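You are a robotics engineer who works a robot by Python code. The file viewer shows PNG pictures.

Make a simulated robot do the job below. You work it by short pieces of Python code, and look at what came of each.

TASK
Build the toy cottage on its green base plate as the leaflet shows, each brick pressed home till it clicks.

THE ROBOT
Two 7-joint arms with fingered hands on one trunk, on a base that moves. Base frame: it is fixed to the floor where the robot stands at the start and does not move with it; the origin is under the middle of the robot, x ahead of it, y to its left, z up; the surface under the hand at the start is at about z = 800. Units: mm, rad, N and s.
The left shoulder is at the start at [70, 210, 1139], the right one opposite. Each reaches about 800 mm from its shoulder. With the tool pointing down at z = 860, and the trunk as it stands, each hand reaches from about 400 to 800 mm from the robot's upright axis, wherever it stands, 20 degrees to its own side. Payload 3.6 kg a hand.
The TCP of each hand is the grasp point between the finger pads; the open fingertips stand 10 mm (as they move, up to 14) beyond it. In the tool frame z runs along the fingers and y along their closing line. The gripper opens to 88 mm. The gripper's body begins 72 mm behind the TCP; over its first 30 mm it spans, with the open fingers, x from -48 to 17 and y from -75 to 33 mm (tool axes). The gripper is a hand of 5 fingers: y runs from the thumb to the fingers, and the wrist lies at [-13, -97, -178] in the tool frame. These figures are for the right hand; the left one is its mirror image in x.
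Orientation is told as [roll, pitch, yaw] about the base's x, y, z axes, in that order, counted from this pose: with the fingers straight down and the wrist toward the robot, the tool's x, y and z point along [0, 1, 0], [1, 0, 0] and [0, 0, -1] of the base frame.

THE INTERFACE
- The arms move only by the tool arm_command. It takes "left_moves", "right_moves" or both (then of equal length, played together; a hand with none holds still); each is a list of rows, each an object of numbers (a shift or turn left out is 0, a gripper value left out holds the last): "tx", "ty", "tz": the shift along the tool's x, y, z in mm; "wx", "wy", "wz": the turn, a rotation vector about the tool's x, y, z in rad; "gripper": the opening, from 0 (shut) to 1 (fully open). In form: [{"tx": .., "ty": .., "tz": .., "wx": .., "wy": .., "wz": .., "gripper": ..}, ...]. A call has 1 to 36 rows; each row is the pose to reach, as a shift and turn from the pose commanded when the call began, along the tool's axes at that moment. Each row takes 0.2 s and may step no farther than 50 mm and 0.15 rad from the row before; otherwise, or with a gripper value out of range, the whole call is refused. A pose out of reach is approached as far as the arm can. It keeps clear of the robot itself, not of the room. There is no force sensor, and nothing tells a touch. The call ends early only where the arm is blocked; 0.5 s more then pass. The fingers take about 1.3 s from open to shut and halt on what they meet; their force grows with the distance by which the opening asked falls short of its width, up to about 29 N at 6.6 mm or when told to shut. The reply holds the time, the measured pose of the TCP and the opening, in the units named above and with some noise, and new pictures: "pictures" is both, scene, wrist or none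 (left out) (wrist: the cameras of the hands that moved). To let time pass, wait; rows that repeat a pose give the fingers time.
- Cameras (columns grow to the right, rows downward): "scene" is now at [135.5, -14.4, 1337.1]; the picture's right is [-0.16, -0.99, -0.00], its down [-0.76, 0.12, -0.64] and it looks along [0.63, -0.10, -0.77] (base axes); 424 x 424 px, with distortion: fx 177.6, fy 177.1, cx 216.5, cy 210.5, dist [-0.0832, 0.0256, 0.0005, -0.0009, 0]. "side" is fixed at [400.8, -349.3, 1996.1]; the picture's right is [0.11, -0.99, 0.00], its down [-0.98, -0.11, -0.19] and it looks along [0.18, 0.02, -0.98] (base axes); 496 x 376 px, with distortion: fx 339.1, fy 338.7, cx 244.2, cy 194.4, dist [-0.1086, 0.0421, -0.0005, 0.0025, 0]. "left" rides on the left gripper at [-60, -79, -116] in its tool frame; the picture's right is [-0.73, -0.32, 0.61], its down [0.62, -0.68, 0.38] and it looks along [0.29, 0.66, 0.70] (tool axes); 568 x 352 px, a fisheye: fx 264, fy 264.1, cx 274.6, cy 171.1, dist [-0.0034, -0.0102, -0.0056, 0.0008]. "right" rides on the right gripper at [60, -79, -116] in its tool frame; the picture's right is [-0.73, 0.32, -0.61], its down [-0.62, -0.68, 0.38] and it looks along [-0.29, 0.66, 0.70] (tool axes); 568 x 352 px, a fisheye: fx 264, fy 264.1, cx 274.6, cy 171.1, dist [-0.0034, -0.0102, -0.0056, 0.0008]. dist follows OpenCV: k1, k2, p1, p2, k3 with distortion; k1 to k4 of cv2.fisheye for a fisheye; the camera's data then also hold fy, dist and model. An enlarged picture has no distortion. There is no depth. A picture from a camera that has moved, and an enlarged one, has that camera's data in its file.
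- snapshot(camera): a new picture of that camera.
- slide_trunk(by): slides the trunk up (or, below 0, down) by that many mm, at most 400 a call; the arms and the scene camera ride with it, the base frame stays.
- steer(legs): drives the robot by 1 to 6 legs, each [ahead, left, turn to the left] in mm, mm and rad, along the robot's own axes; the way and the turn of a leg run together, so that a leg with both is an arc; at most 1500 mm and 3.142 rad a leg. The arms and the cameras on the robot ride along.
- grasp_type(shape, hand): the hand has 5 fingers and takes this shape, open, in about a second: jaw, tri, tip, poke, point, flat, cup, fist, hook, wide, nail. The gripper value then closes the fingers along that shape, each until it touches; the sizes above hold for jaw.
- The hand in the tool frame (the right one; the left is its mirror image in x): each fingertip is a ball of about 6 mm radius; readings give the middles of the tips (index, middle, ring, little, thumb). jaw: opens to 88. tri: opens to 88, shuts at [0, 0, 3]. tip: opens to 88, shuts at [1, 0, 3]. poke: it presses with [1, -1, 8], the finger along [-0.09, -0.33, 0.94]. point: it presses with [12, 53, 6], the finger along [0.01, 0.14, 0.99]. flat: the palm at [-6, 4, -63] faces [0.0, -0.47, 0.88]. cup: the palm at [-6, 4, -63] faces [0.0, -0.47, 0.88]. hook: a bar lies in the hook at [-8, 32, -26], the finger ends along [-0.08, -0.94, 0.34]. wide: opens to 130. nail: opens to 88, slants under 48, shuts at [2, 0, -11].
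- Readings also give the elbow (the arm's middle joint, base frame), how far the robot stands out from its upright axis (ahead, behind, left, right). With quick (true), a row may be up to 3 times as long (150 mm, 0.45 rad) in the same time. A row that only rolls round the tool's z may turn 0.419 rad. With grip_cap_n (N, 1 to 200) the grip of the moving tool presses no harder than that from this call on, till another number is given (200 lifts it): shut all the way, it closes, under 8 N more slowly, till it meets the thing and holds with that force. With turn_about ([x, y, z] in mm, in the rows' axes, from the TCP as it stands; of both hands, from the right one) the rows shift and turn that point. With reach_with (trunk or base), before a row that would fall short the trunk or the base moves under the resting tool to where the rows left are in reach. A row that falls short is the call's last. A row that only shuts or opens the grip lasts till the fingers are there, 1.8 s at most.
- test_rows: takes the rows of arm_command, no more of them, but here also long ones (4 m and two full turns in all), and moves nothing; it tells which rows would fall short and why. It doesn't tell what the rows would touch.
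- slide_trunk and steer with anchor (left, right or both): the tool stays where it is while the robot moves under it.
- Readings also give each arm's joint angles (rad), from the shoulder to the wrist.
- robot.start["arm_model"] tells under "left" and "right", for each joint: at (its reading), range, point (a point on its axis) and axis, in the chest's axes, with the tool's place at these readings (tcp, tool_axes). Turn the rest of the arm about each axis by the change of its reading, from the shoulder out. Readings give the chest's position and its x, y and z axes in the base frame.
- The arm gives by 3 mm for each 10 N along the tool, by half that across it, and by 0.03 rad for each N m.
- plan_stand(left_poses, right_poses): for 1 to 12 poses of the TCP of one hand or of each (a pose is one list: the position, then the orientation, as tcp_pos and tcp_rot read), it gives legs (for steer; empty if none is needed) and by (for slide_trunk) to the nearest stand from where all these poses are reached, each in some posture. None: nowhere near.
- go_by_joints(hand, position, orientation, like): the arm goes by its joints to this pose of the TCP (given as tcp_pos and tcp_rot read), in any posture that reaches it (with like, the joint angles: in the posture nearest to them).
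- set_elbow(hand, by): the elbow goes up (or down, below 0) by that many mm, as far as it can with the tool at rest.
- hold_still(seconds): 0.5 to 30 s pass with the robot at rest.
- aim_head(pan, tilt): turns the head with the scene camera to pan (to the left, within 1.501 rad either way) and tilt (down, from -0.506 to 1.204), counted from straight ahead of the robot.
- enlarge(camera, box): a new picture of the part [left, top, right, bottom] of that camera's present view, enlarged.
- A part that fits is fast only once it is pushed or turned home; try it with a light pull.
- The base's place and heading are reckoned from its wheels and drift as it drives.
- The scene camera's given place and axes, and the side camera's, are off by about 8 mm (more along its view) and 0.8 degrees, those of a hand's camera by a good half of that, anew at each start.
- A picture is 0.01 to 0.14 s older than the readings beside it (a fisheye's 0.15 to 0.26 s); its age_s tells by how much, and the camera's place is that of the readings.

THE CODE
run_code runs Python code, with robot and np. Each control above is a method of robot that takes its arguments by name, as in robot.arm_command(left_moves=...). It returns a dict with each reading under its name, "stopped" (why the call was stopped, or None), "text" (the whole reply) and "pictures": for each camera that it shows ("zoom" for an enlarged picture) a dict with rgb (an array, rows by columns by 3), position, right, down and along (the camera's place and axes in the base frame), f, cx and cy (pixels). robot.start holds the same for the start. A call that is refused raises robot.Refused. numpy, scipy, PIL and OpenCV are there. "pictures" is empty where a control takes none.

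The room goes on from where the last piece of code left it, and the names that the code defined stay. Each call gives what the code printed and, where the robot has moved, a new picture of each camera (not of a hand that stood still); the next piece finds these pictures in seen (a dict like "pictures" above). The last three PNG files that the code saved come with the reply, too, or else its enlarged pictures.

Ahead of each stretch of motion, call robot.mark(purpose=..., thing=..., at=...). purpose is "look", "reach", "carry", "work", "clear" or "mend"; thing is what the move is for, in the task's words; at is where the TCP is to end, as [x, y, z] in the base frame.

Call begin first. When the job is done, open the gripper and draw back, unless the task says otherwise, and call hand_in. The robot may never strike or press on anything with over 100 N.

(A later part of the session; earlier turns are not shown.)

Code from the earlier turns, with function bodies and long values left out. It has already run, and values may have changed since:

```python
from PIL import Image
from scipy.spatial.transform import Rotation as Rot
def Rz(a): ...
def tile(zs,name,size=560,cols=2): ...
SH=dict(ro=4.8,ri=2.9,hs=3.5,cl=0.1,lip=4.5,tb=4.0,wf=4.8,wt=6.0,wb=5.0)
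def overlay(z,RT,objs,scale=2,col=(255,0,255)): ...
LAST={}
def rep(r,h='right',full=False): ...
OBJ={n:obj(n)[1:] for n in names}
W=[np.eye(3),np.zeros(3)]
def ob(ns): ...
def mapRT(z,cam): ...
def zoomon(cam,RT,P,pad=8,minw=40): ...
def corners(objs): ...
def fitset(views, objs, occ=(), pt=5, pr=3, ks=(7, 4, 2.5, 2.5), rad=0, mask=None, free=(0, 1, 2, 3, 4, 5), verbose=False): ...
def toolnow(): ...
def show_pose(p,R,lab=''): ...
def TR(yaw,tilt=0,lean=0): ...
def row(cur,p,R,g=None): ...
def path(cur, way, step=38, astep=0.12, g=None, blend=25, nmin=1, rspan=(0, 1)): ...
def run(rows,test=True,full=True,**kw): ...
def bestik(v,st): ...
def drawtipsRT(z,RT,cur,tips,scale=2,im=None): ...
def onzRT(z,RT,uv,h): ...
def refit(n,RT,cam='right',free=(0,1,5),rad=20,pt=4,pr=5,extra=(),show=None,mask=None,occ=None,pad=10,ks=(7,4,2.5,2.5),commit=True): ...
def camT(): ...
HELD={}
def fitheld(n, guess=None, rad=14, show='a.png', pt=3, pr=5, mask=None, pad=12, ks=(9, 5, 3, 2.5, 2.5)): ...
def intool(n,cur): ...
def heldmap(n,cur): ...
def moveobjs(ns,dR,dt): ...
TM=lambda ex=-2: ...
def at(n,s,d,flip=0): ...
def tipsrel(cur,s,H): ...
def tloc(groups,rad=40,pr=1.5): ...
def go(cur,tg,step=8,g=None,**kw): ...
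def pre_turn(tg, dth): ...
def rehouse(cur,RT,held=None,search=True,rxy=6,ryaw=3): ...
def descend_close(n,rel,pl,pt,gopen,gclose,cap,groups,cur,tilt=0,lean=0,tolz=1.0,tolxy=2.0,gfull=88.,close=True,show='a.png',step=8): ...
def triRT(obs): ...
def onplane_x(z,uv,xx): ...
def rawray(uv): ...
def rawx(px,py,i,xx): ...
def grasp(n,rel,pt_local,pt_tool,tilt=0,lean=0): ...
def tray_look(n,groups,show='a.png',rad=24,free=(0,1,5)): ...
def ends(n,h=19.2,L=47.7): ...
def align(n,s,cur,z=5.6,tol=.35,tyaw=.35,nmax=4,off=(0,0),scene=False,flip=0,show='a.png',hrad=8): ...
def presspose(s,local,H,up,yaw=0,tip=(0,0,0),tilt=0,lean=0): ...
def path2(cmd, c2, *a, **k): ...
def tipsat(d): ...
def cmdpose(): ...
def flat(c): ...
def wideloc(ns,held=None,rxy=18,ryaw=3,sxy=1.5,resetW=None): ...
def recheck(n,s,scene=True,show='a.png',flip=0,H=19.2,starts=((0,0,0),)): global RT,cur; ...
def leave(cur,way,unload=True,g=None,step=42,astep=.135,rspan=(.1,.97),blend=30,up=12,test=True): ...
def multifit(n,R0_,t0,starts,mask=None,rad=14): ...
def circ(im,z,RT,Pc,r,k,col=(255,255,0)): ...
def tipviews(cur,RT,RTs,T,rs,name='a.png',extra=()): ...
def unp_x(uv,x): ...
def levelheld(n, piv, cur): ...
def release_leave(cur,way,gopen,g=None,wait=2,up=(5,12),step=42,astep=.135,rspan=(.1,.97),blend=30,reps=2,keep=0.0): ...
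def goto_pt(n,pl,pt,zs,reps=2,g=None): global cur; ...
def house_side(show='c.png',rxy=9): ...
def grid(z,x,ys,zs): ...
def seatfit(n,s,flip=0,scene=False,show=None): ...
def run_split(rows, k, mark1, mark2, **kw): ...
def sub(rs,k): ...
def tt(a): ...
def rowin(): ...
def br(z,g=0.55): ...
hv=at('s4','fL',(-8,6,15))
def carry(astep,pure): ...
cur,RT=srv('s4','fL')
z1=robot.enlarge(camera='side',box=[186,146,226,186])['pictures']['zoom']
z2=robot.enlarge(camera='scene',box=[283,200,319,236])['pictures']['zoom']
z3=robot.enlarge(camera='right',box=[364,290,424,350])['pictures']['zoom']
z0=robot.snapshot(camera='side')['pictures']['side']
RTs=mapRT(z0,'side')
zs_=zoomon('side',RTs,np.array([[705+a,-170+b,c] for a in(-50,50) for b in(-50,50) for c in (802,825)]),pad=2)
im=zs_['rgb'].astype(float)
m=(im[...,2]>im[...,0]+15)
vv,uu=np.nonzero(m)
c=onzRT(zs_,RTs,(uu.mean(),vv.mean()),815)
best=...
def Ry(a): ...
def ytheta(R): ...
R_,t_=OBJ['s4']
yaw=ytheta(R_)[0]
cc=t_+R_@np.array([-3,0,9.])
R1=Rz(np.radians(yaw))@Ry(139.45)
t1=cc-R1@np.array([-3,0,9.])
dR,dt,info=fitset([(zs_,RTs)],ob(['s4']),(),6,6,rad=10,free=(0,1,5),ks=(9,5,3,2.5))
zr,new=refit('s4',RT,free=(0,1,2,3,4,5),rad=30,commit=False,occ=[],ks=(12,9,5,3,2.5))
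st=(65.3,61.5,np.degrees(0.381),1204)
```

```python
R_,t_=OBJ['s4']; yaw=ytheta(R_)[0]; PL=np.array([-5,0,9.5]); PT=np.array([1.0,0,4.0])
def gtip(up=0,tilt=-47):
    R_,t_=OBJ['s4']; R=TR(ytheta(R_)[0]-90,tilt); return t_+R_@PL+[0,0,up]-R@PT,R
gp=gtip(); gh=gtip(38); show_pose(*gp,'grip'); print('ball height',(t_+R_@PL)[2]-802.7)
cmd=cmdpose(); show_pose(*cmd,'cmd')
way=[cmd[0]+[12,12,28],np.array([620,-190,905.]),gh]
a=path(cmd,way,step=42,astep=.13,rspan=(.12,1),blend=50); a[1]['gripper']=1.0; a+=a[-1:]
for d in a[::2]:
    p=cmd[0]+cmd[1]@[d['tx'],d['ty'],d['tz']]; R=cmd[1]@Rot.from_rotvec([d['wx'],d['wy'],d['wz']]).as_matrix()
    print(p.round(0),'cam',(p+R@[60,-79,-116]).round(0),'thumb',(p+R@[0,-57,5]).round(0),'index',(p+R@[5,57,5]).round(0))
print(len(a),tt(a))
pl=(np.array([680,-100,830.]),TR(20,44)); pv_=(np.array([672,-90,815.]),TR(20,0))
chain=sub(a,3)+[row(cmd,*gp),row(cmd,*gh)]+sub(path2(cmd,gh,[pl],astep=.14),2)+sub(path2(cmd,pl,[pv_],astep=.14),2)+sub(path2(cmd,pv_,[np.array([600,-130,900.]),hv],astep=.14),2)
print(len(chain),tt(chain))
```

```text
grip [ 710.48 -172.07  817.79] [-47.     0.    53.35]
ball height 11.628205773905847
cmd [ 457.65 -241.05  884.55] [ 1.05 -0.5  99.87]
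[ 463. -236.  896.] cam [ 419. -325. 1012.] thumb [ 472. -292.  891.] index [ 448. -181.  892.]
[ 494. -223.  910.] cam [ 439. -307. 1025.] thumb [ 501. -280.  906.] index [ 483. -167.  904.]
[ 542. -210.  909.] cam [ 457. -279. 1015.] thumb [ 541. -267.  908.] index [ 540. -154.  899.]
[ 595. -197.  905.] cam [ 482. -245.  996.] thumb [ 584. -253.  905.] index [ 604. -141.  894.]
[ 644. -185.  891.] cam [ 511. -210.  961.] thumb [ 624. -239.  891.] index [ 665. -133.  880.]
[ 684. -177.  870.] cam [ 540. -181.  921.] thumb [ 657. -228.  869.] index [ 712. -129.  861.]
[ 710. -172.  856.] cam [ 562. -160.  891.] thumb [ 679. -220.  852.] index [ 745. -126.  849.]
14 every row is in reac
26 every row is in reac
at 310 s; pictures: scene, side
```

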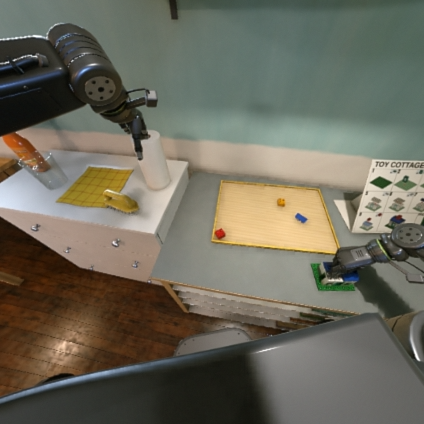

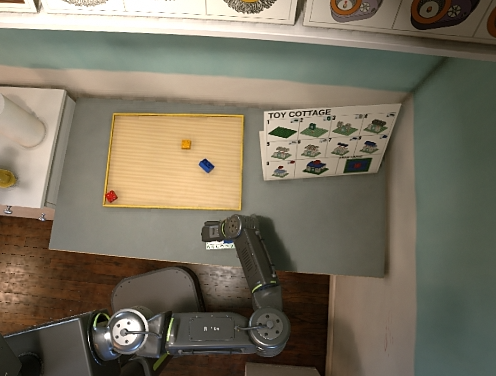

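```python
robot.mark(purpose='mend',thing='blue roof slope',at=(W[0].T@(gp[0]-W[1])).tolist())
r=run(a,test=False,grip_cap_n=200)
r=rep(robot.grasp_type(shape='tip',hand='right'),full=True)
zz,RT=wideloc(['s4'],None,rxy=10,ryaw=2,sxy=1)
def s4look(show='a.png',rad=16):
    global cur,RT
    cur,RT=tloc([['s4']],rad=rad)
    tips=np.array(LAST['r']['right_fingertips'])[[0,1,4]]
    zt=zoomon('right',RT,np.vstack([corners(ob(['s4'])),cur[0]+tips[[0,2]]@cur[1].T]),pad=14)
    Image.fromarray(drawtipsRT(zt,RT,cur,tips+[0.3,0,3],im=overlay(zt,RT,ob(list(OBJ))))).resize((900,900),Image.LANCZOS).save(show)
    print('grip point in tool',(OBJ['s4'][1]+OBJ['s4'][0]@PL-cur[0])@cur[1],'long axis in tool',(cur[1].T@OBJ['s4'][0][:,1]).round(3).tolist())
s4look()
```

```text
t 312.9 stop None pos [709.9, -170.3, 857.2] rot [-47.1    0.11  52.65] open 80.7
 tips [[0.2, 48.0, 1.6], [-6.5, -3.2, -39.2], [-20.6, -5.9, -46.6], [-29.3, -6.7, -51.7], [0.3, -50.0, 0.6]] 
 q [1.332, 1.332, -2.033, 1.833, -0.129, -0.688, 0.86] elbow [404.1, -347.1, 1173.0] base [65.2, 61.5, 0.381] chest [70.2, 58.6, 1207.3]
t 313.9 stop None pos [709.9, -170.3, 857.0] rot [-47.1    0.11  52.65] open 80.7
 tips [[0.2, 48.0, 1.6], [-6.5, -3.2, -39.2], [-20.6, -5.9, -46.6], [-29.3, -6.7, -51.7], [0.3, -50.0, 0.6]] 
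 q [1.332, 1.33, -2.033, 1.833, -0.129, -0.688, 0.86] elbow [404.1, -347.1, 1173.0] base [65.2, 61.5, 0.381] chest [70.3, 58.6, 1207.3]
search (np.float64(8.0), np.float64(2.0), np.float64(1.0))
tool [ 703.1  -172.69  859.1 ] [-47.11  -0.    52.08]
loc {'n': 174, 'inl': 0.7, 'v': array([-2.48,  0.46,  1.22,  0.18,  0.29,  0.28]), 'sd': array([0.21, 0.05, 0.13, 0.13, 0.17, 0.13])}
tool [ 705.35 -172.95  857.82] [-47.46  -0.04  51.8 ]
grip point in tool [28.18  3.9  33.63] long axis in tool [-0.019, -1.0, 0.02]
at 315 s; pictures: scene, right, side, a.png
```

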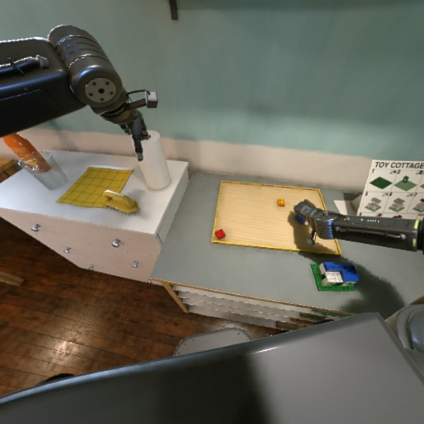

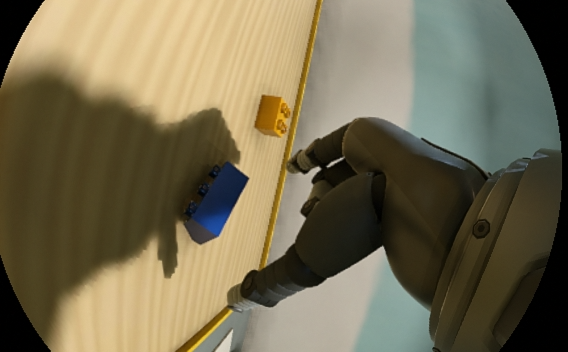

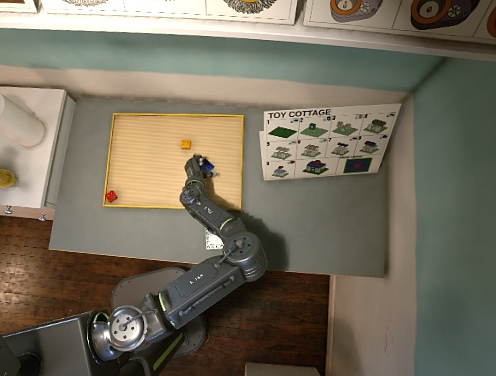

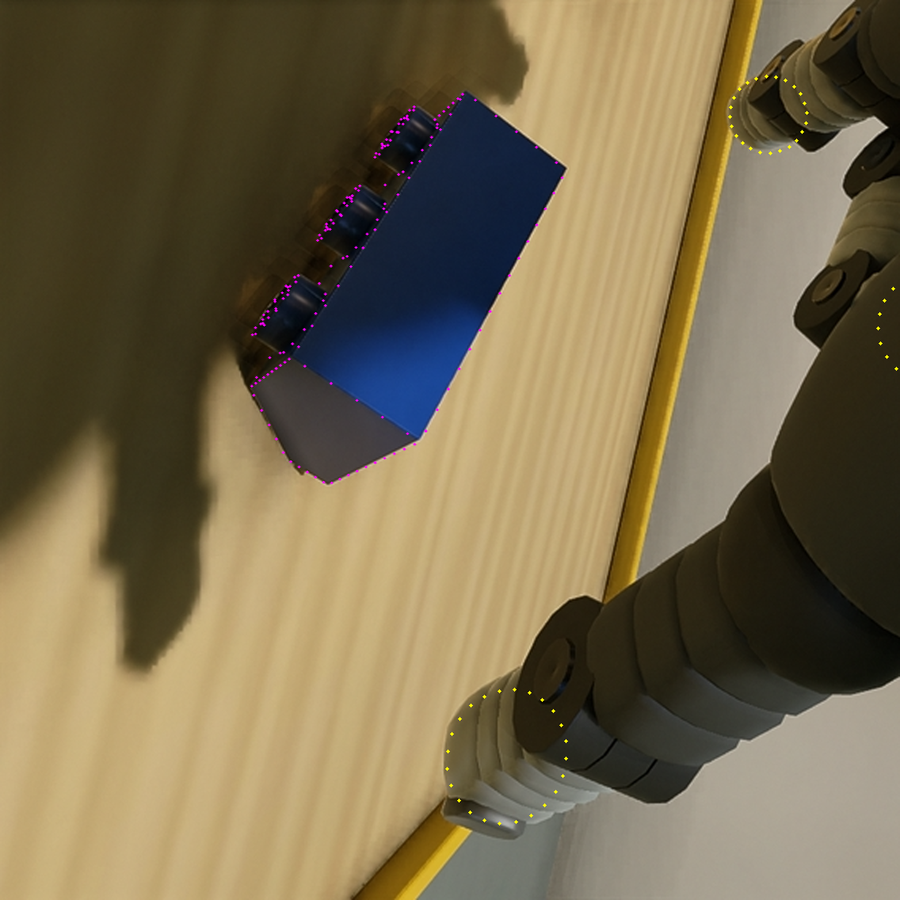

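```python
PT=np.array([0.8,0.4,5.5])
g1=gtip(5); a=path(cur,[g1],step=12,g=(1.0,64/88,0,.5)); a+=a[-1:]*2
r=run(a,test=False); s4look()
```

```text
t 319.1 stop None pos [712.9, -169.0, 820.8] rot [-46.7    0.57  54.32] open 63.7
 tips [[-0.6, 38.6, 3.3], [-7.0, -3.1, -40.1], [-20.6, -5.9, -46.6], [-30.8, -6.8, -52.0], [0.1, -39.2, 1.9]] 
 q [1.229, 1.262, -2.014, 1.724, -0.248, -0.642, 0.983] elbow [417.0, -336.9, 1156.3] base [65.2, 61.5, 0.381] chest [70.2, 58.7, 1207.3]
loc {'n': 164, 'inl': 0.79, 'v': array([-2.04,  0.02,  0.64, -0.11, -0.07, -0.19]), 'sd': array([0.19, 0.04, 0.08, 0.13, 0.16, 0.14])}
tool [ 708.88 -172.68  821.09] [-46.74   0.28  53.54]
grip point in tool [2.75 1.47 6.93] long axis in tool [0.006, -1.0, 0.001]
at 319 s; pictures: scene, right, side, a.png
```

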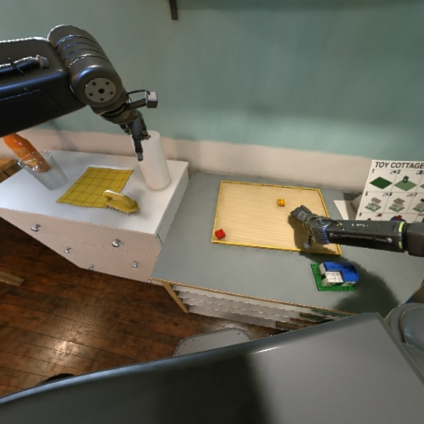

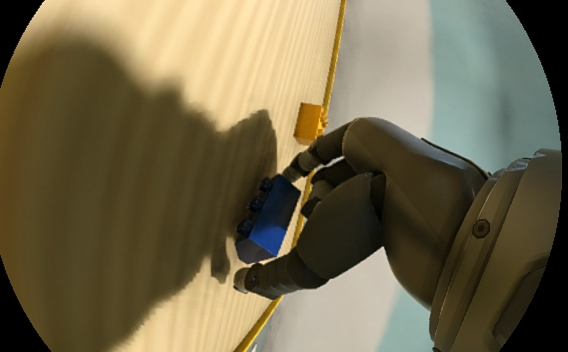

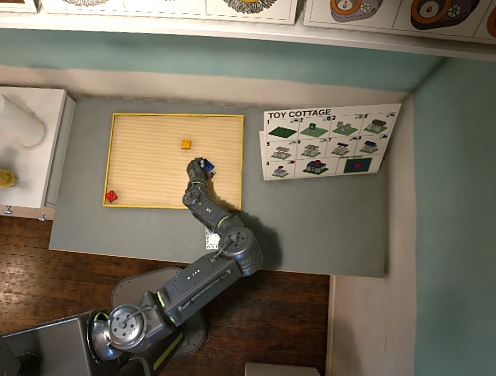

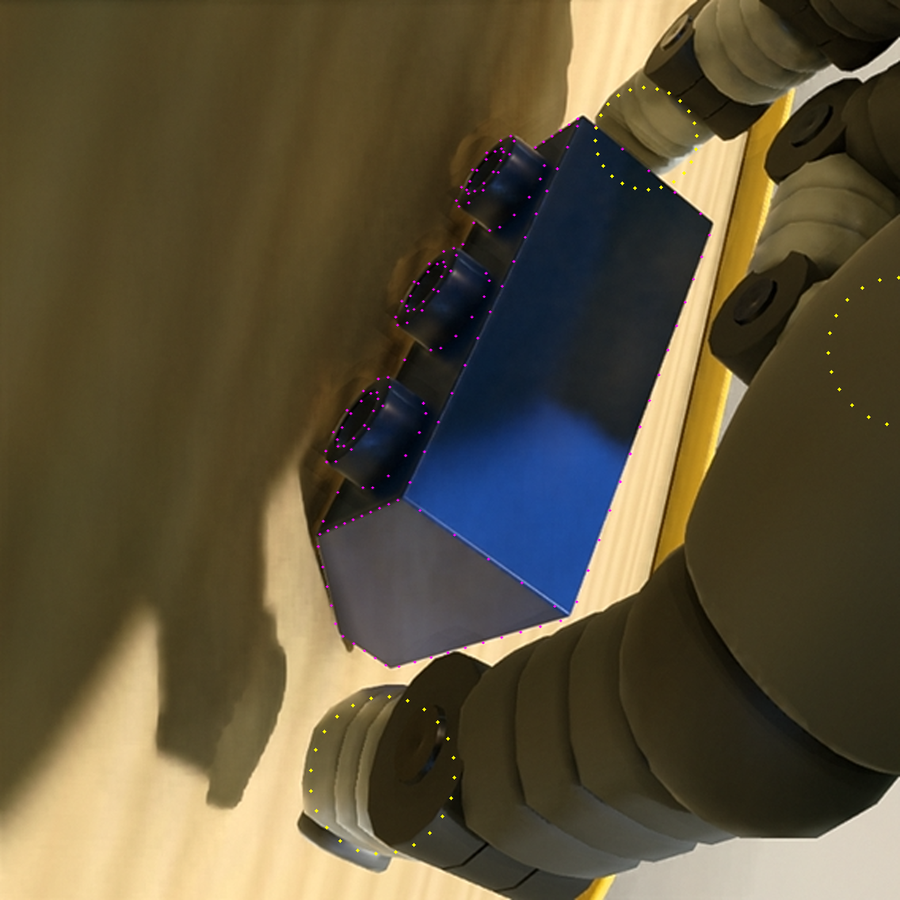

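```python
r=run([dict(tx=2.6,ty=0.5,tz=0.3),dict(tx=2.6,ty=0.5,tz=0.3,gripper=38/88),dict(tx=2.6,ty=0.5,tz=0.3,gripper=38/88),dict(tx=2.6,ty=0.5,tz=0.3,gripper=38/88)],test=False,grip_cap_n=8)
Rh,th=intool('s4',cur); HELD['s4']=(Rh,th-np.array([2.6,.5,.3]))
fitheld('s4',rad=20,mask=TM()); 
def ballin():
    tips=np.array(LAST['r']['right_fingertips'])[[0,4]]+[0.3,1.2,3]; Rh,th=HELD['s4']; print('balls in brick',((tips-th)@Rh).round(1).tolist(),'rel angle',np.degrees(np.arctan2(Rh[2,0],Rh[0,0])).round(1))
ballin()
```

```text
t 321.0 stop None pos [711.5, -167.6, 818.3] rot [-46.7    0.57  54.32] open 41.7
 tips [[-0.7, 26.8, 3.7], [-6.8, -2.6, -46.7], [-21.1, -6.2, -53.1], [-30.0, -7.3, -57.3], [-0.1, -29.2, 2.5]] 
 q [1.22, 1.255, -2.012, 1.721, -0.257, -0.648, 0.991] elbow [416.0, -332.9, 1154.0] base [65.2, 61.5, 0.381] chest [70.3, 58.6, 1207.3]
held s4 t [-10.58   1.11  11.29] zaxis [0.999, 0.01, 0.048] {'n': 152, 'inl': 0.78, 'v': array([-1.01,  0.24,  0.12, -0.53, -0.05,  0.24]), 'sd': array([0.11, 0.2 , 0.24, 0.28, 0.21, 0.12])}
balls in brick [[-4.8, -26.8, 10.2], [-6.6, 29.2, 10.2]] rel angle 92.8
at 321 s; pictures: scene, right, side, a.png
```

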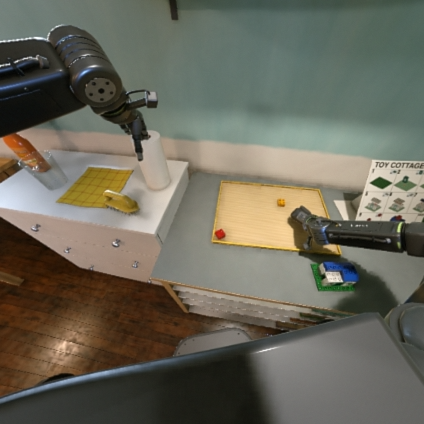

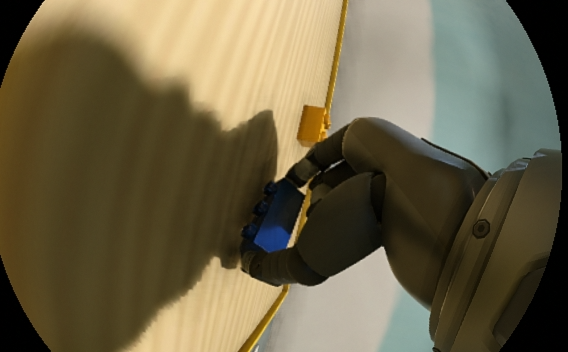

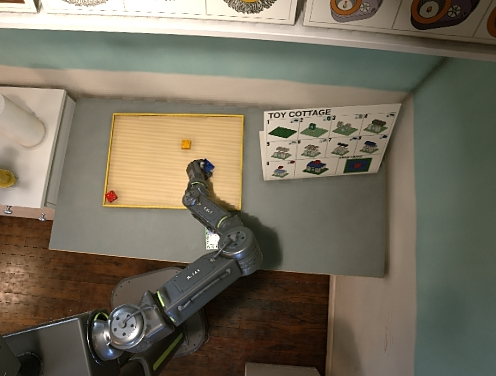

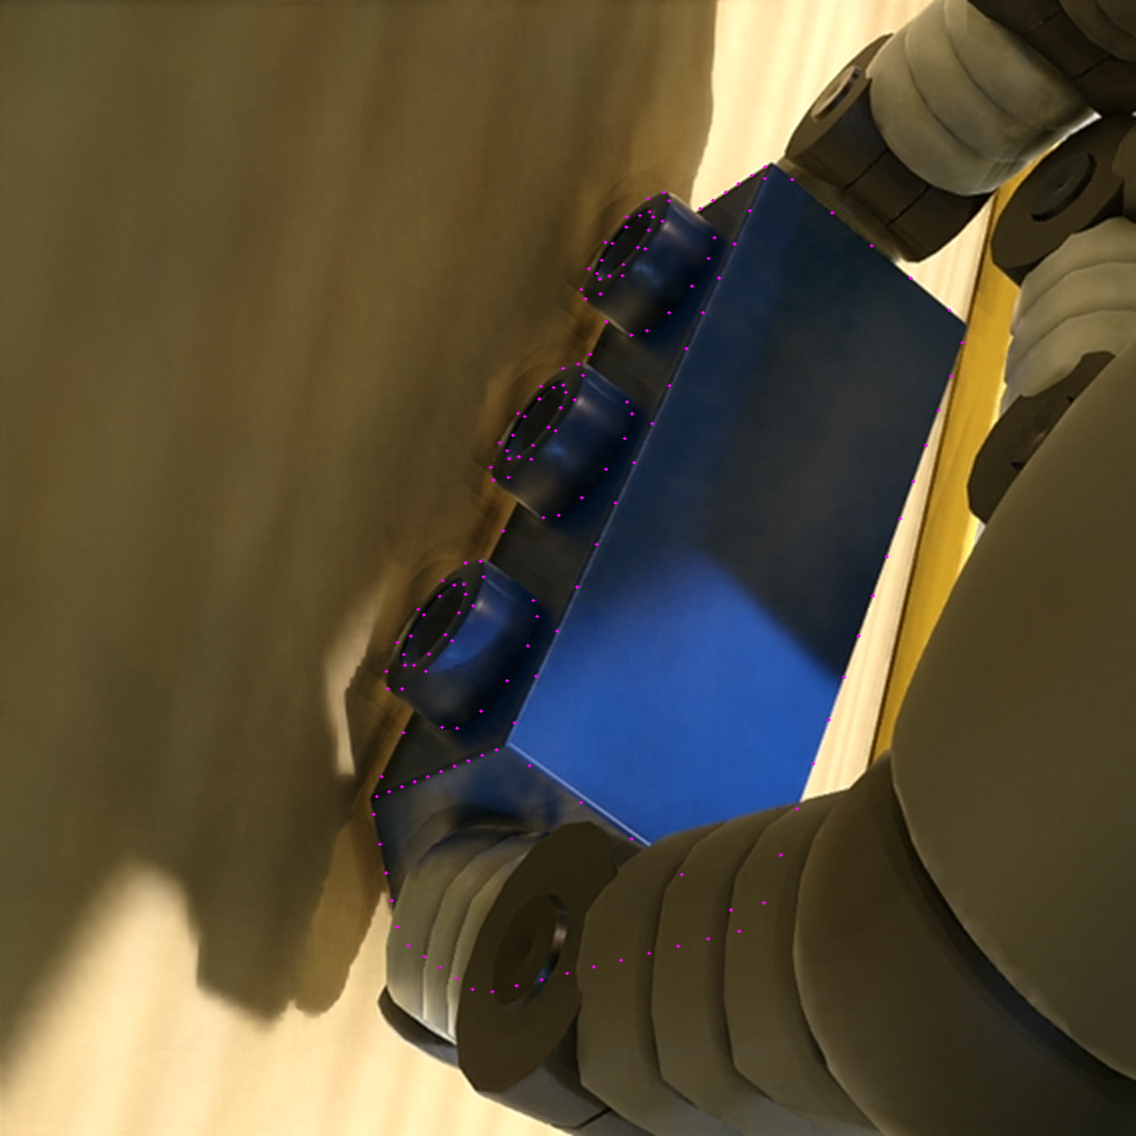

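```python
cmd=cmdpose(); show_pose(*cmd,'cmd'); del OBJ['s4']
Rp=TR(20,45); Rh,th=HELD['s4']; lipE=th+Rh@np.array([15.75,0,0]); print('theta',ytheta(Rp@Rh))
pl=(np.array([678,-92,802.7+7])-Rp@lipE,Rp); show_pose(*pl,'pl')
robot.mark(purpose='mend',thing='blue roof slope',at=(W[0].T@(pl[0]-W[1])).tolist())
a=path(cmd,[cmd[0]+[0,3,32],pl[0]+[5,-12,22],pl],step=30,astep=.13,rspan=(.1,.95),blend=25); a+=a[-1:]*2
for d in a[::3]:
    p=cmd[0]+cmd[1]@[d['tx'],d['ty'],d['tz']]; R=cmd[1]@Rot.from_rotvec([d['wx'],d['wy'],d['wz']]).as_matrix()
    print(p.round(0),'low',min((p+R@(th+Rh@np.array(c_)))[2] for c_ in [(15.75,0,0),(15.75,0,7),(-3.4,0,23.4),(-15.75,0,0)]).round(0),'wrist',(p+R@[-13,-97,-178]).round(0),'body',(p+R@[-48,0,-72])[2].round(0))
t=tt(a); print(len(a),t)
if t.startswith('every'):
    r=run(a,test=False); fitheld('s4',rad=14,mask=TM()); ballin()
```

```text
cmd [ 708.98 -171.33  817.67] [-46.8    0.1   53.86]
theta (np.float64(109.18211993196718), np.float64(47.758072778331645), np.float64(-0.012922203452206503))
pl [ 680.61 -102.85  836.83] [45.  0. 20.]
[ 709. -171.  821.] low 805.0 wrist [ 554. -178.  952.] body 905.0
[ 709. -170.  834.] low 816.0 wrist [ 562. -183.  974.] body 920.0
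[ 706. -161.  848.] low 825.0 wrist [ 585. -200. 1006.] body 933.0
[ 698. -144.  854.] low 827.0 wrist [ 606. -218. 1019.] body 928.0
[ 690. -126.  856.] low 827.0 wrist [ 623. -238. 1012.] body 911.0
[ 684. -111.  851.] low 822.0 wrist [ 633. -254.  985.] body 883.0
[ 681. -104.  839.] low 812.0 wrist [ 636. -264.  956.] body 856.0
[ 681. -103.  837.] low 810.0 wrist [ 636. -263.  954.] body 854.0
22 every row is in reac
t 325.7 stop None pos [685.0, -100.0, 839.7] rot [45.21  0.34 20.63] open 40.8
 tips [[-0.1, 26.2, 4.2], [-7.3, -1.2, -49.0], [-21.0, -4.6, -54.9], [-31.0, -4.7, -58.6], [-0.1, -29.2, 2.5]] 
 q [0.798, 1.216, -1.361, 1.253, 2.806, -0.579, -0.693] elbow [406.5, -331.3, 1116.6] base [65.2, 61.5, 0.381] chest [70.5, 58.5, 1206.8]
held s4 t [-10.4    0.76  11.56] zaxis [0.999, 0.013, 0.045] {'n': 151, 'inl': 0.89, 'v': array([ 0.18, -0.33,  0.24, -0.11,  0.16,  0.12]), 'sd': array([0.1 , 0.18, 0.22, 0.24, 0.21, 0.11])}
balls in brick [[-4.5, -26.6, 10.7], [-6.9, 28.8, 10.0]] rel angle 92.6
at 326 s; pictures: scene, right, side, a.png
```

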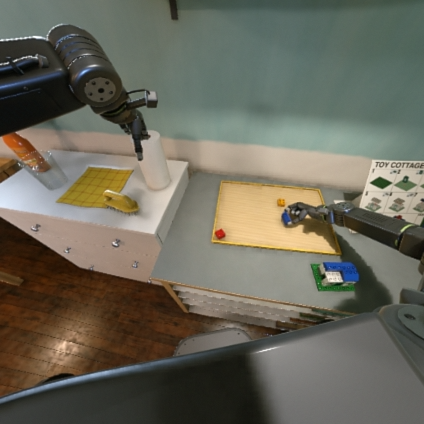

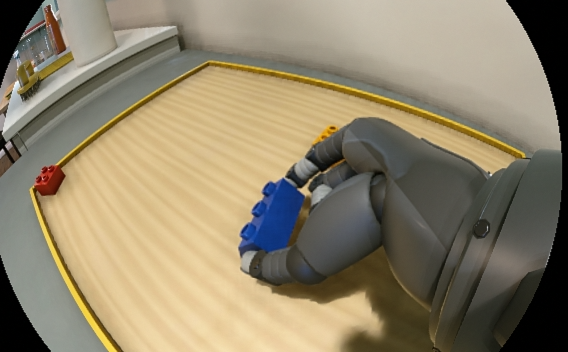

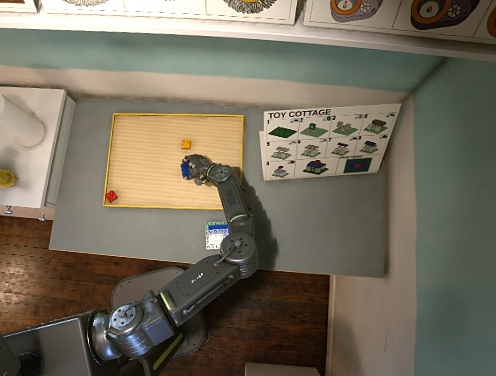

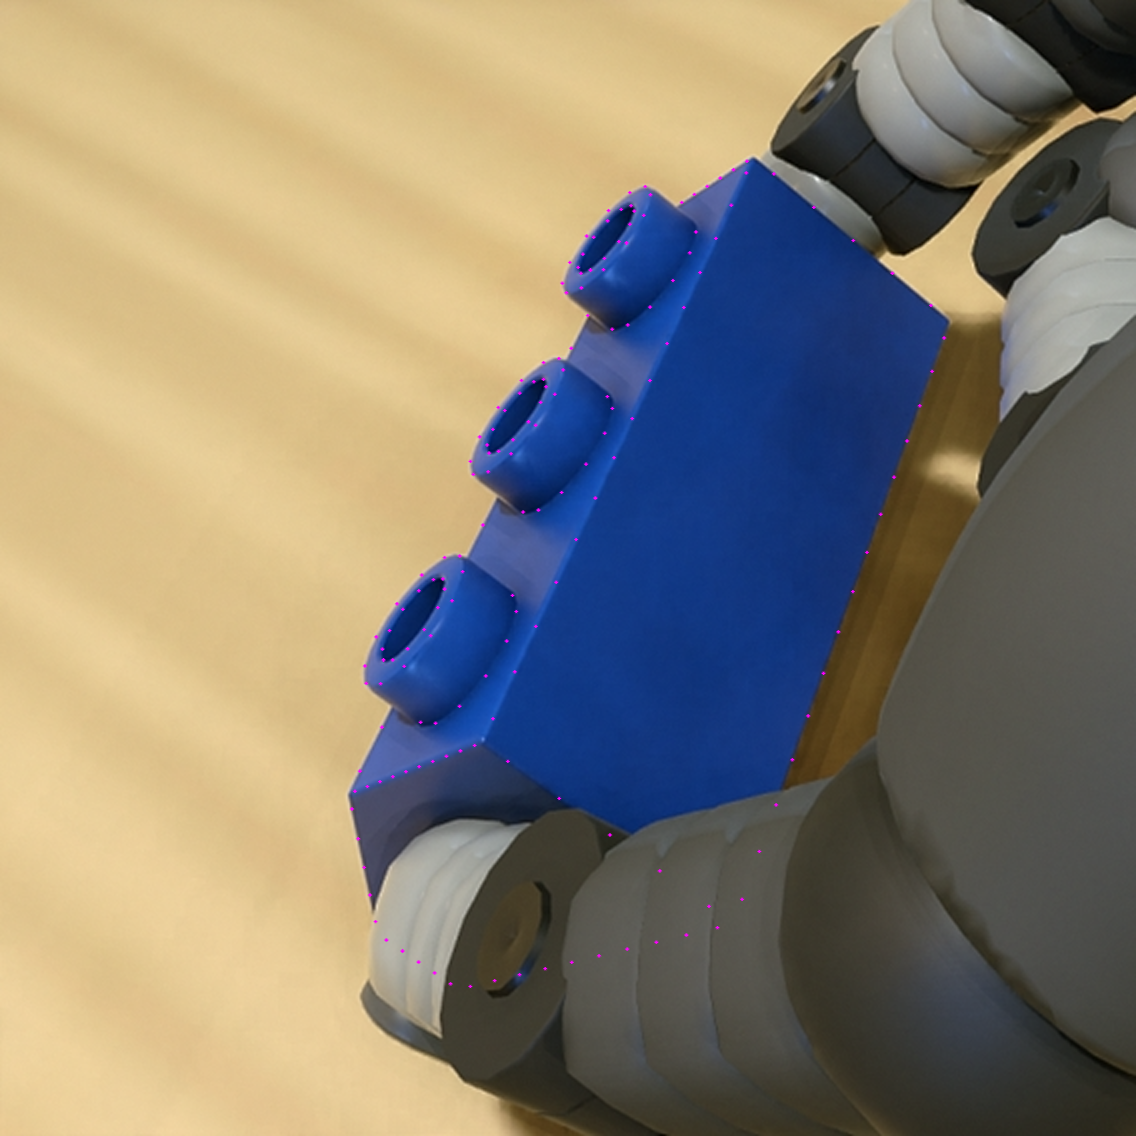

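```python
cur=toolnow(); show_pose(*cur,'tool by W')
hm=[heldmap('s4',cur)]
z0=robot.snapshot(camera='side')['pictures']['side']; RTs=mapRT(z0,'side'); zs_=zoomon('side',RTs,corners(hm+ob(['orange'])),pad=4)
z0=robot.snapshot(camera='scene')['pictures']['scene']; RTc=mapRT(z0,'scene'); zc=zoomon('scene',RTc,corners(hm+ob(['orange'])),pad=4)
dR,dt,info=fitset([(zc,RTc)],ob(['orange']),(),8,.01,rad=30,free=(0,1)); print('orange in scene',info); RTc=(dR.T@RTc[0],dR.T@(RTc[1]-dt))
dR,dt,info=fitset([(zs_,RTs)],ob(['orange']),(),8,.01,rad=30,free=(0,1)); print('orange in side',info); RTs=(dR.T@RTs[0],dR.T@(RTs[1]-dt))
m=hm
for v in [(zs_,RTs)]:
    dR,dt,info=fitset([v],m,(),6,.5,rad=30,free=(0,1)); m=[('s4',dR@m[0][1],dR@m[0][2]+dt)]; print(info)
dR,dt,info=fitset([(zs_,RTs),(zc,RTc)],m,(),6,.5,ks=(14,9,5,3,2.5),free=(0,1,2)); m=[('s4',dR@m[0][1],dR@m[0][2]+dt)]; print(info)
print('lip edge',m[0][2]+m[0][1]@[15.75,0,0],'by W',hm[0][2]+hm[0][1]@[15.75,0,0])
zc2=zoomon('scene',RTc,np.vstack([corners(hm),[cur[0]+cur[1]@[-48,30,-90]]]),pad=6)
tile([overlay(zs_,RTs,m+ob(['orange'])),overlay(zc,RTc,m+ob(['orange'])),zc2],'a.png',660,cols=3)
```

```text
tool by W [ 682.23 -103.38  838.17] [45.27  0.27 20.04]
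orange in scene {'n': 190, 'inl': 0.89, 'v': array([-3.04,  1.48,  0.  ,  0.  ,  0.  ,  0.  ]), 'sd': array([0.09, 0.07, 0.  , 0.  , 0.  , 0.  ])}
orange in side {'n': 199, 'inl': 0.95, 'v': array([-0.13, -0.24,  0.  ,  0.  ,  0.  ,  0.  ]), 'sd': array([0.07, 0.07, 0.  , 0.  , 0.  , 0.  ])}
{'n': 176, 'inl': 0.92, 'v': array([ 2.9 , -4.07,  0.  ,  0.  ,  0.  ,  0.  ]), 'sd': array([0.09, 0.07, 0.  , 0.  , 0.  , 0.  ])}
{'n': 379, 'inl': 0.89, 'v': array([-0.5 , -0.41,  1.29,  0.  ,  0.  ,  0.  ]), 'sd': array([0.09, 0.05, 0.13, 0.  , 0.  , 0.  ])}
lip edge [681.43 -96.71 812.34] by W [679.03 -92.23 811.06]
at 326 s; pictures: a.png
```

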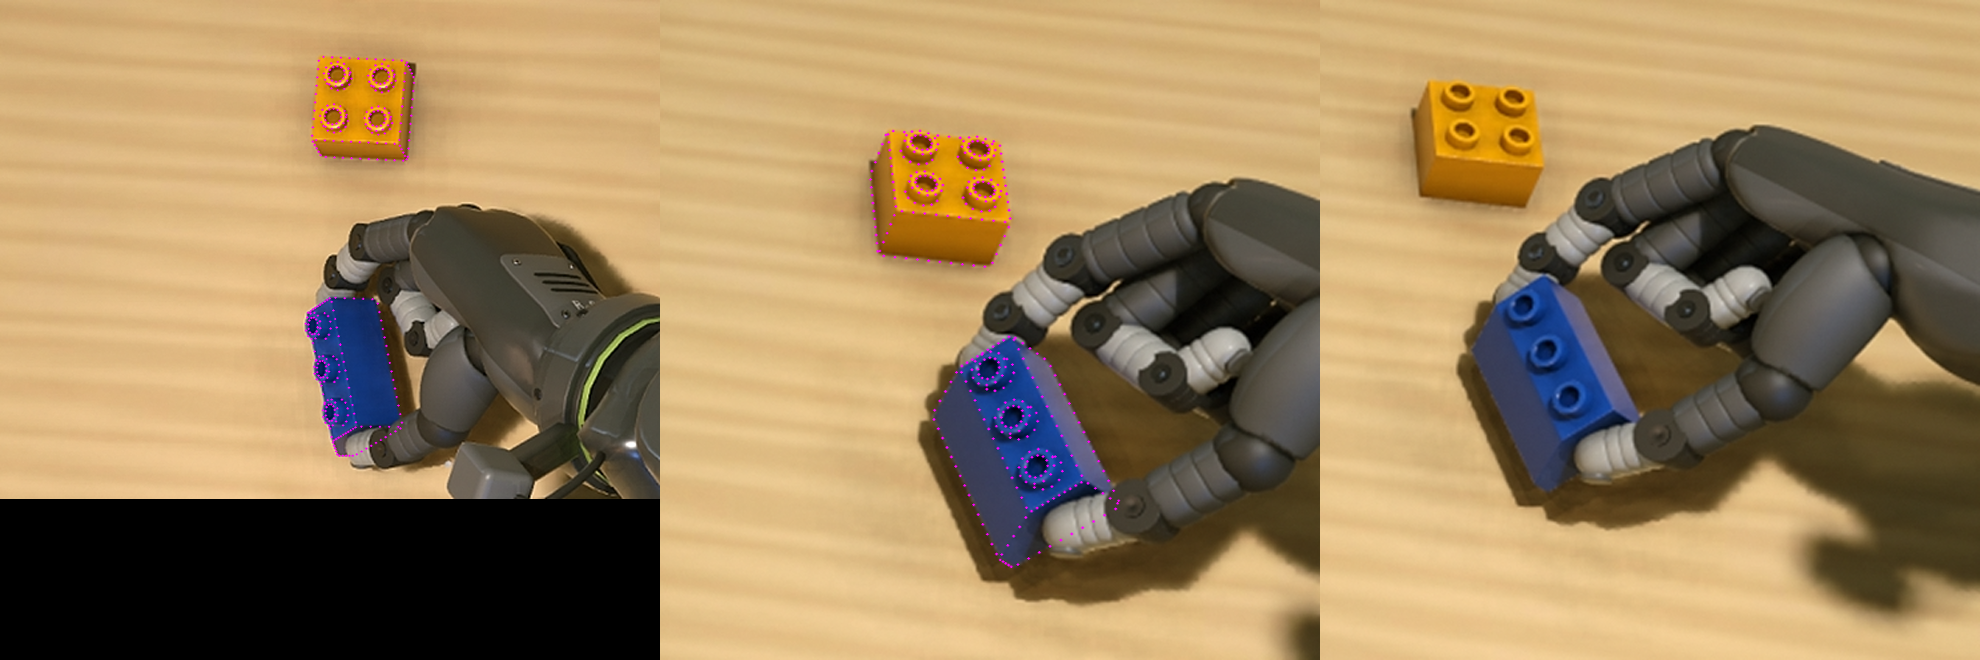

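```python
cmd=cmdpose(); hdir=Rz(np.radians(109.2))[:,0]
seq=[(0,5),(0.5,8.5),(3.8,10.1),(7.8,11.7),(11.3,13.7),(14.6,16),(17.3,18.6),(19,20.8),(19,20.8),(19,20.8)]
a=[row(cmd,cmd[0]-hdir*b_-[0,0,d_],cmd[1]) for b_,d_ in seq]
t=tt(a); print(t)
if t.startswith('every'):
    r=run(a,test=False,grip_cap_n=4)
    R_,t_=HELD['s4']; pv=np.array([0,0,6.]); best=None; RTc=camT(); z=zoomon('right',RTc,np.array([[a_,b_,c_] for a_ in(-20,20) for b_ in(-25,25) for c_ in (-12,25)]),pad=6)
    for an in (47,40,32,22,10):
        Q=Ry(an); R1=Q@R_; t1=pv+Q@(t_-pv)
        dR,dt,info=fitset([(z,RTc)],[('s4',R1,t1)],(),3,4,rad=20,mask=TM(),ks=(12,9,5,3,2.5,2.5)); print(an,info['n'],info['inl'])
        if best is None or info['inl']>best[0]: best=(info['inl'],dR@R1,dR@t1+dt)
    HELD['s4']=best[1:]; ballin(); cur=toolnow(); print(ytheta(cur[1]@HELD['s4'][0]),heldmap('s4',cur)[2])
    Image.fromarray(overlay(z,RTc,[('s4',)+HELD['s4']])).save('a.png')
```

```text
every row is in reac
t 327.8 stop None pos [690.8, -118.6, 817.3] rot [45.21  0.34 20.63] open 42.3
 tips [[-0.1, 27.3, 3.7], [-6.8, -3.0, -46.7], [-20.9, -3.7, -53.0], [-30.1, -5.3, -58.2], [-0.1, -28.7, 2.9]] 
 q [0.59, 1.134, -1.065, 1.11, 2.655, -0.689, -0.67] elbow [400.4, -321.4, 1088.6] base [65.2, 61.5, 0.381] chest [69.4, 58.2, 1207.1]
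47 186 0.84
40 186 0.83
32 123 0.46
22 109 0.6
10 84 0.55
balls in brick [[-4.3, -28.0, 9.4], [-4.5, 28.0, 10.4]] rel angle 45.4
(np.float64(110.57144091609396), np.float64(0.033649062613037795), np.float64(-0.23857057529252)) [ 684.41 -112.6   802.03]
at 328 s; pictures: scene, right, side, a.png
```

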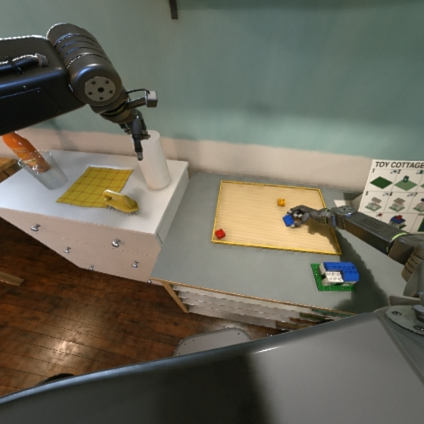

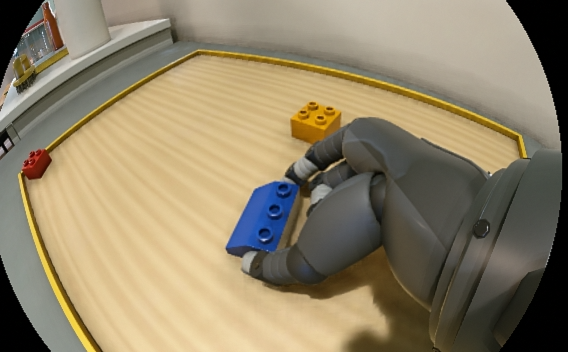

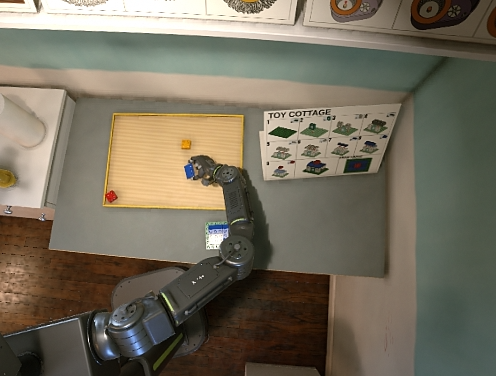

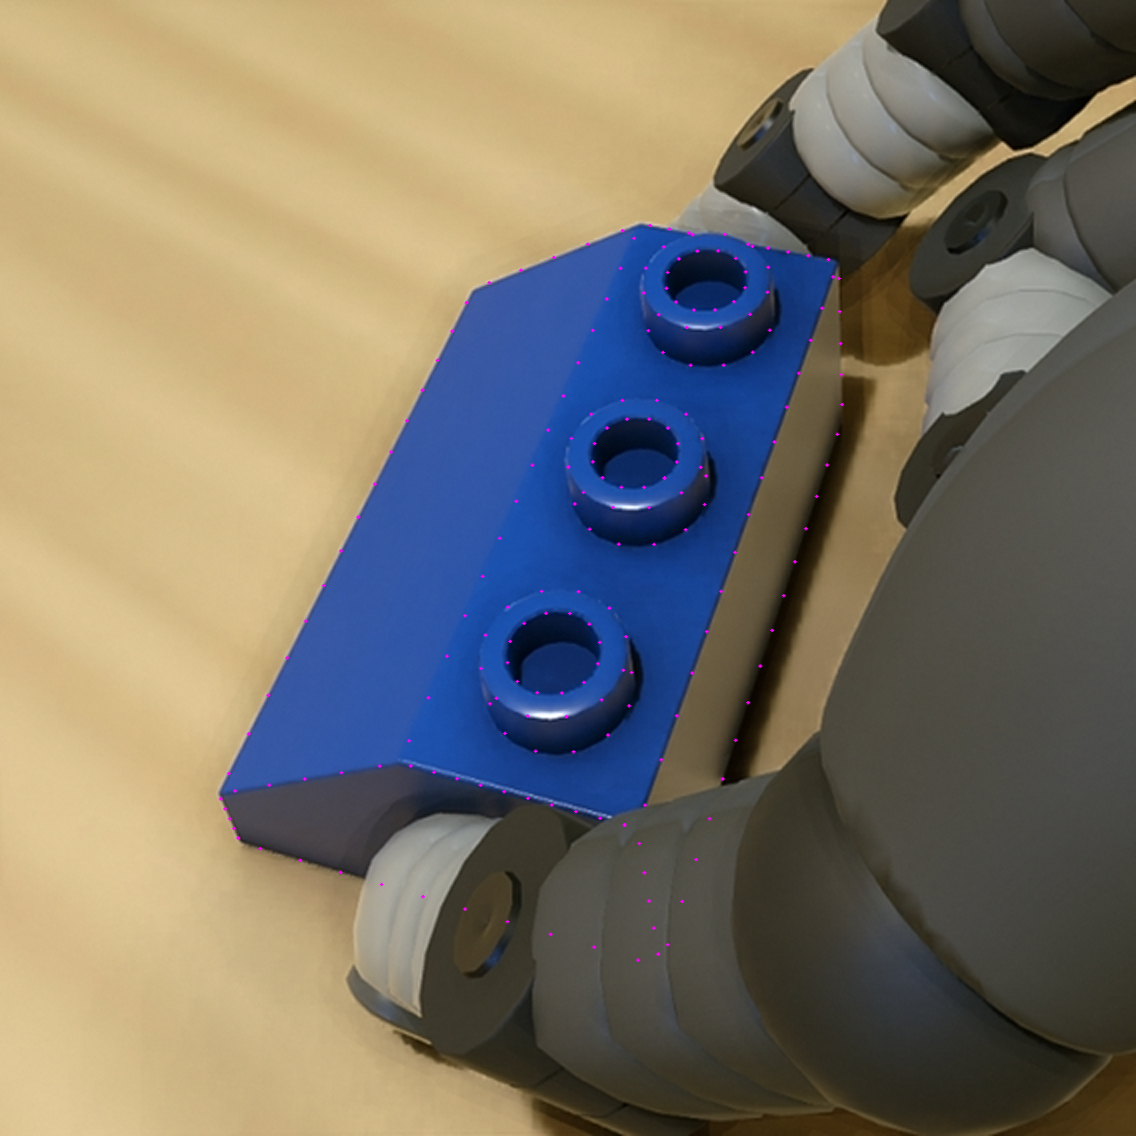

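```python
_,R_,t_=heldmap('s4',cur); OBJ['s4']=(Rz(np.radians(ytheta(R_)[0])),np.array([t_[0],t_[1],802.7])); del HELD['s4']
PL=np.array([3,0,13.2]); PT=np.array([0.2,0.5,6.1])
cmd=cmdpose(); show_pose(*cmd,'cmd'); show_pose(*cur,'cur')
tg=grasp('s4',-90,PL+[0,0,1.0],PT); show_pose(*tg,'tg')
robot.mark(purpose='reach',thing='blue roof slope',at=(W[0].T@(tg[0]-W[1])).tolist())
b0=cmd[0]+cmd[1]@PT; b1=tg[0]+tg[1]@PT; rv=Rot.from_matrix(cmd[1].T@tg[1]).as_rotvec()
a=[row(cmd,*cmd,56/88)]*2
n=8
for i in range(1,n+1):
    u=i/n; s=.5*u+.5*u*u*(3-2*u); R=cmd[1]@Rot.from_rotvec(rv*s).as_matrix(); b_=b0+(b1-b0)*s+[0,0,3*np.sin(np.pi*s)]
    a.append(row(cmd,b_-R@PT,R))
a+=a[-1:]*2
t=tt(a); print(t)
if t.startswith('every'):
    r=run(a,test=False,grip_cap_n=200); zz,RT=wideloc(['s4'],None,rxy=6,ryaw=2,sxy=1); s4look()
```

```text
cmd [ 686.75 -120.93  815.92] [45.08  0.07 20.04]
cur [ 687.04 -121.28  816.26] [45.33  0.23 20.18]
tg [ 682.96 -110.16  823.  ] [ 0.    0.   20.57]
every row is in reac
t 331.3 stop None pos [685.5, -105.9, 823.8] rot [ 0.11  0.23 21.08] open 58.7
 tips [[0.7, 33.9, 3.6], [-6.6, -2.9, -39.5], [-21.2, -6.3, -47.3], [-30.5, -7.1, -52.3], [0.6, -34.9, 2.9]] 
 q [0.974, 1.248, -1.489, 1.691, 0.77, -0.606, 0.876] elbow [413.2, -333.6, 1136.4] base [65.2, 61.5, 0.381] chest [69.5, 58.2, 1207.3]
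search (np.float64(0.0), np.float64(-1.0), np.float64(-1.0))
tool [ 684.17 -108.03  822.34] [ 0.11  0.07 21.55]
loc {'n': 114, 'inl': 0.84, 'v': array([ 1.8 , -0.23, -2.05,  0.01,  0.09,  0.5 ]), 'sd': array([0.21, 0.05, 0.24, 0.24, 0.25, 0.14])}
tool [ 682.39 -107.78  824.38] [ 0.08 -0.01 21.05]
grip point in tool [-2.23  0.18  8.48] long axis in tool [0.008, -1.0, -0.0]
at 331 s; pictures: scene, right, side, a.png
```

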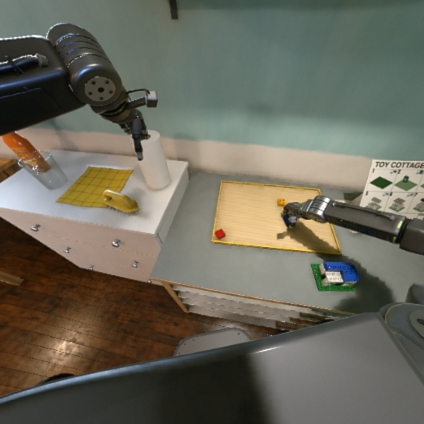

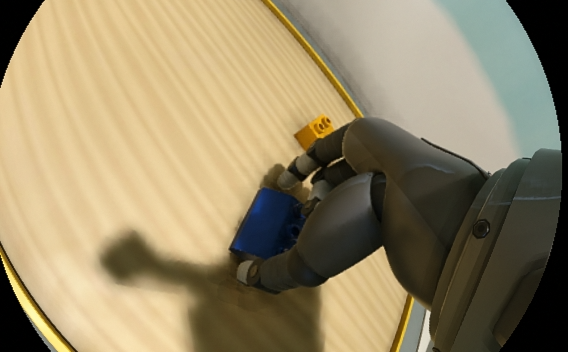

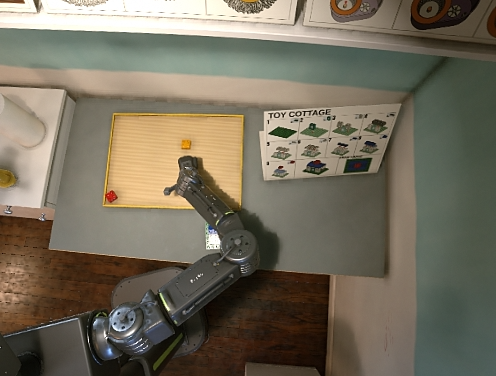

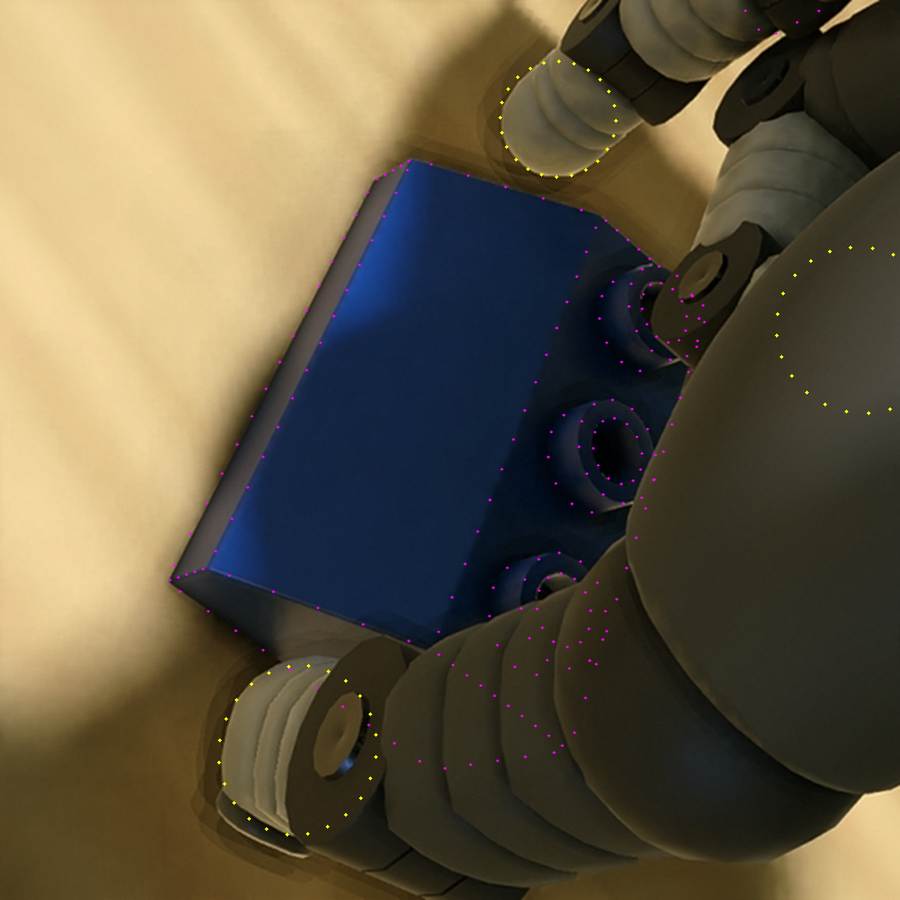

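```python
r=run([dict(tx=-2.9,ty=0,tz=2.6)]*3,test=False,full=False); s4look('b.png',rad=12)
e=(OBJ['s4'][1]+OBJ['s4'][0]@PL-cur[0])@cur[1]-np.array([0.6,0.3,6.1]); dperp=2.9-0.792*e[2]+0.61*e[0]; print(e,'depth',dperp)
if 2.2<dperp<4.0 and abs(e[0])<1.5:
    r=run([dict(gripper=34/88)]*2,test=False,grip_cap_n=10)
    fitheld('s4',intool('s4',cur),rad=20,mask=TM()); ballin()
```

```text
t 332.0 stop None pos [688.2, -108.9, 820.3] rot [ 0.11  0.23 21.14] open 58.7
loc {'n': 122, 'inl': 0.8, 'v': array([-0.63, -2.81,  0.9 , -0.03, -0.03, -0.01]), 'sd': array([0.19, 0.05, 0.21, 0.23, 0.23, 0.14])}
tool [ 683.79 -109.38  822.8 ] [ 0.07  0.02 20.99]
grip point in tool [-0.24 -0.55  6.9 ] long axis in tool [0.007, -1.0, 0.0]
[-0.84 -0.85  0.8 ] depth 1.7576623449353521
at 332 s; pictures: scene, side, b.png
```

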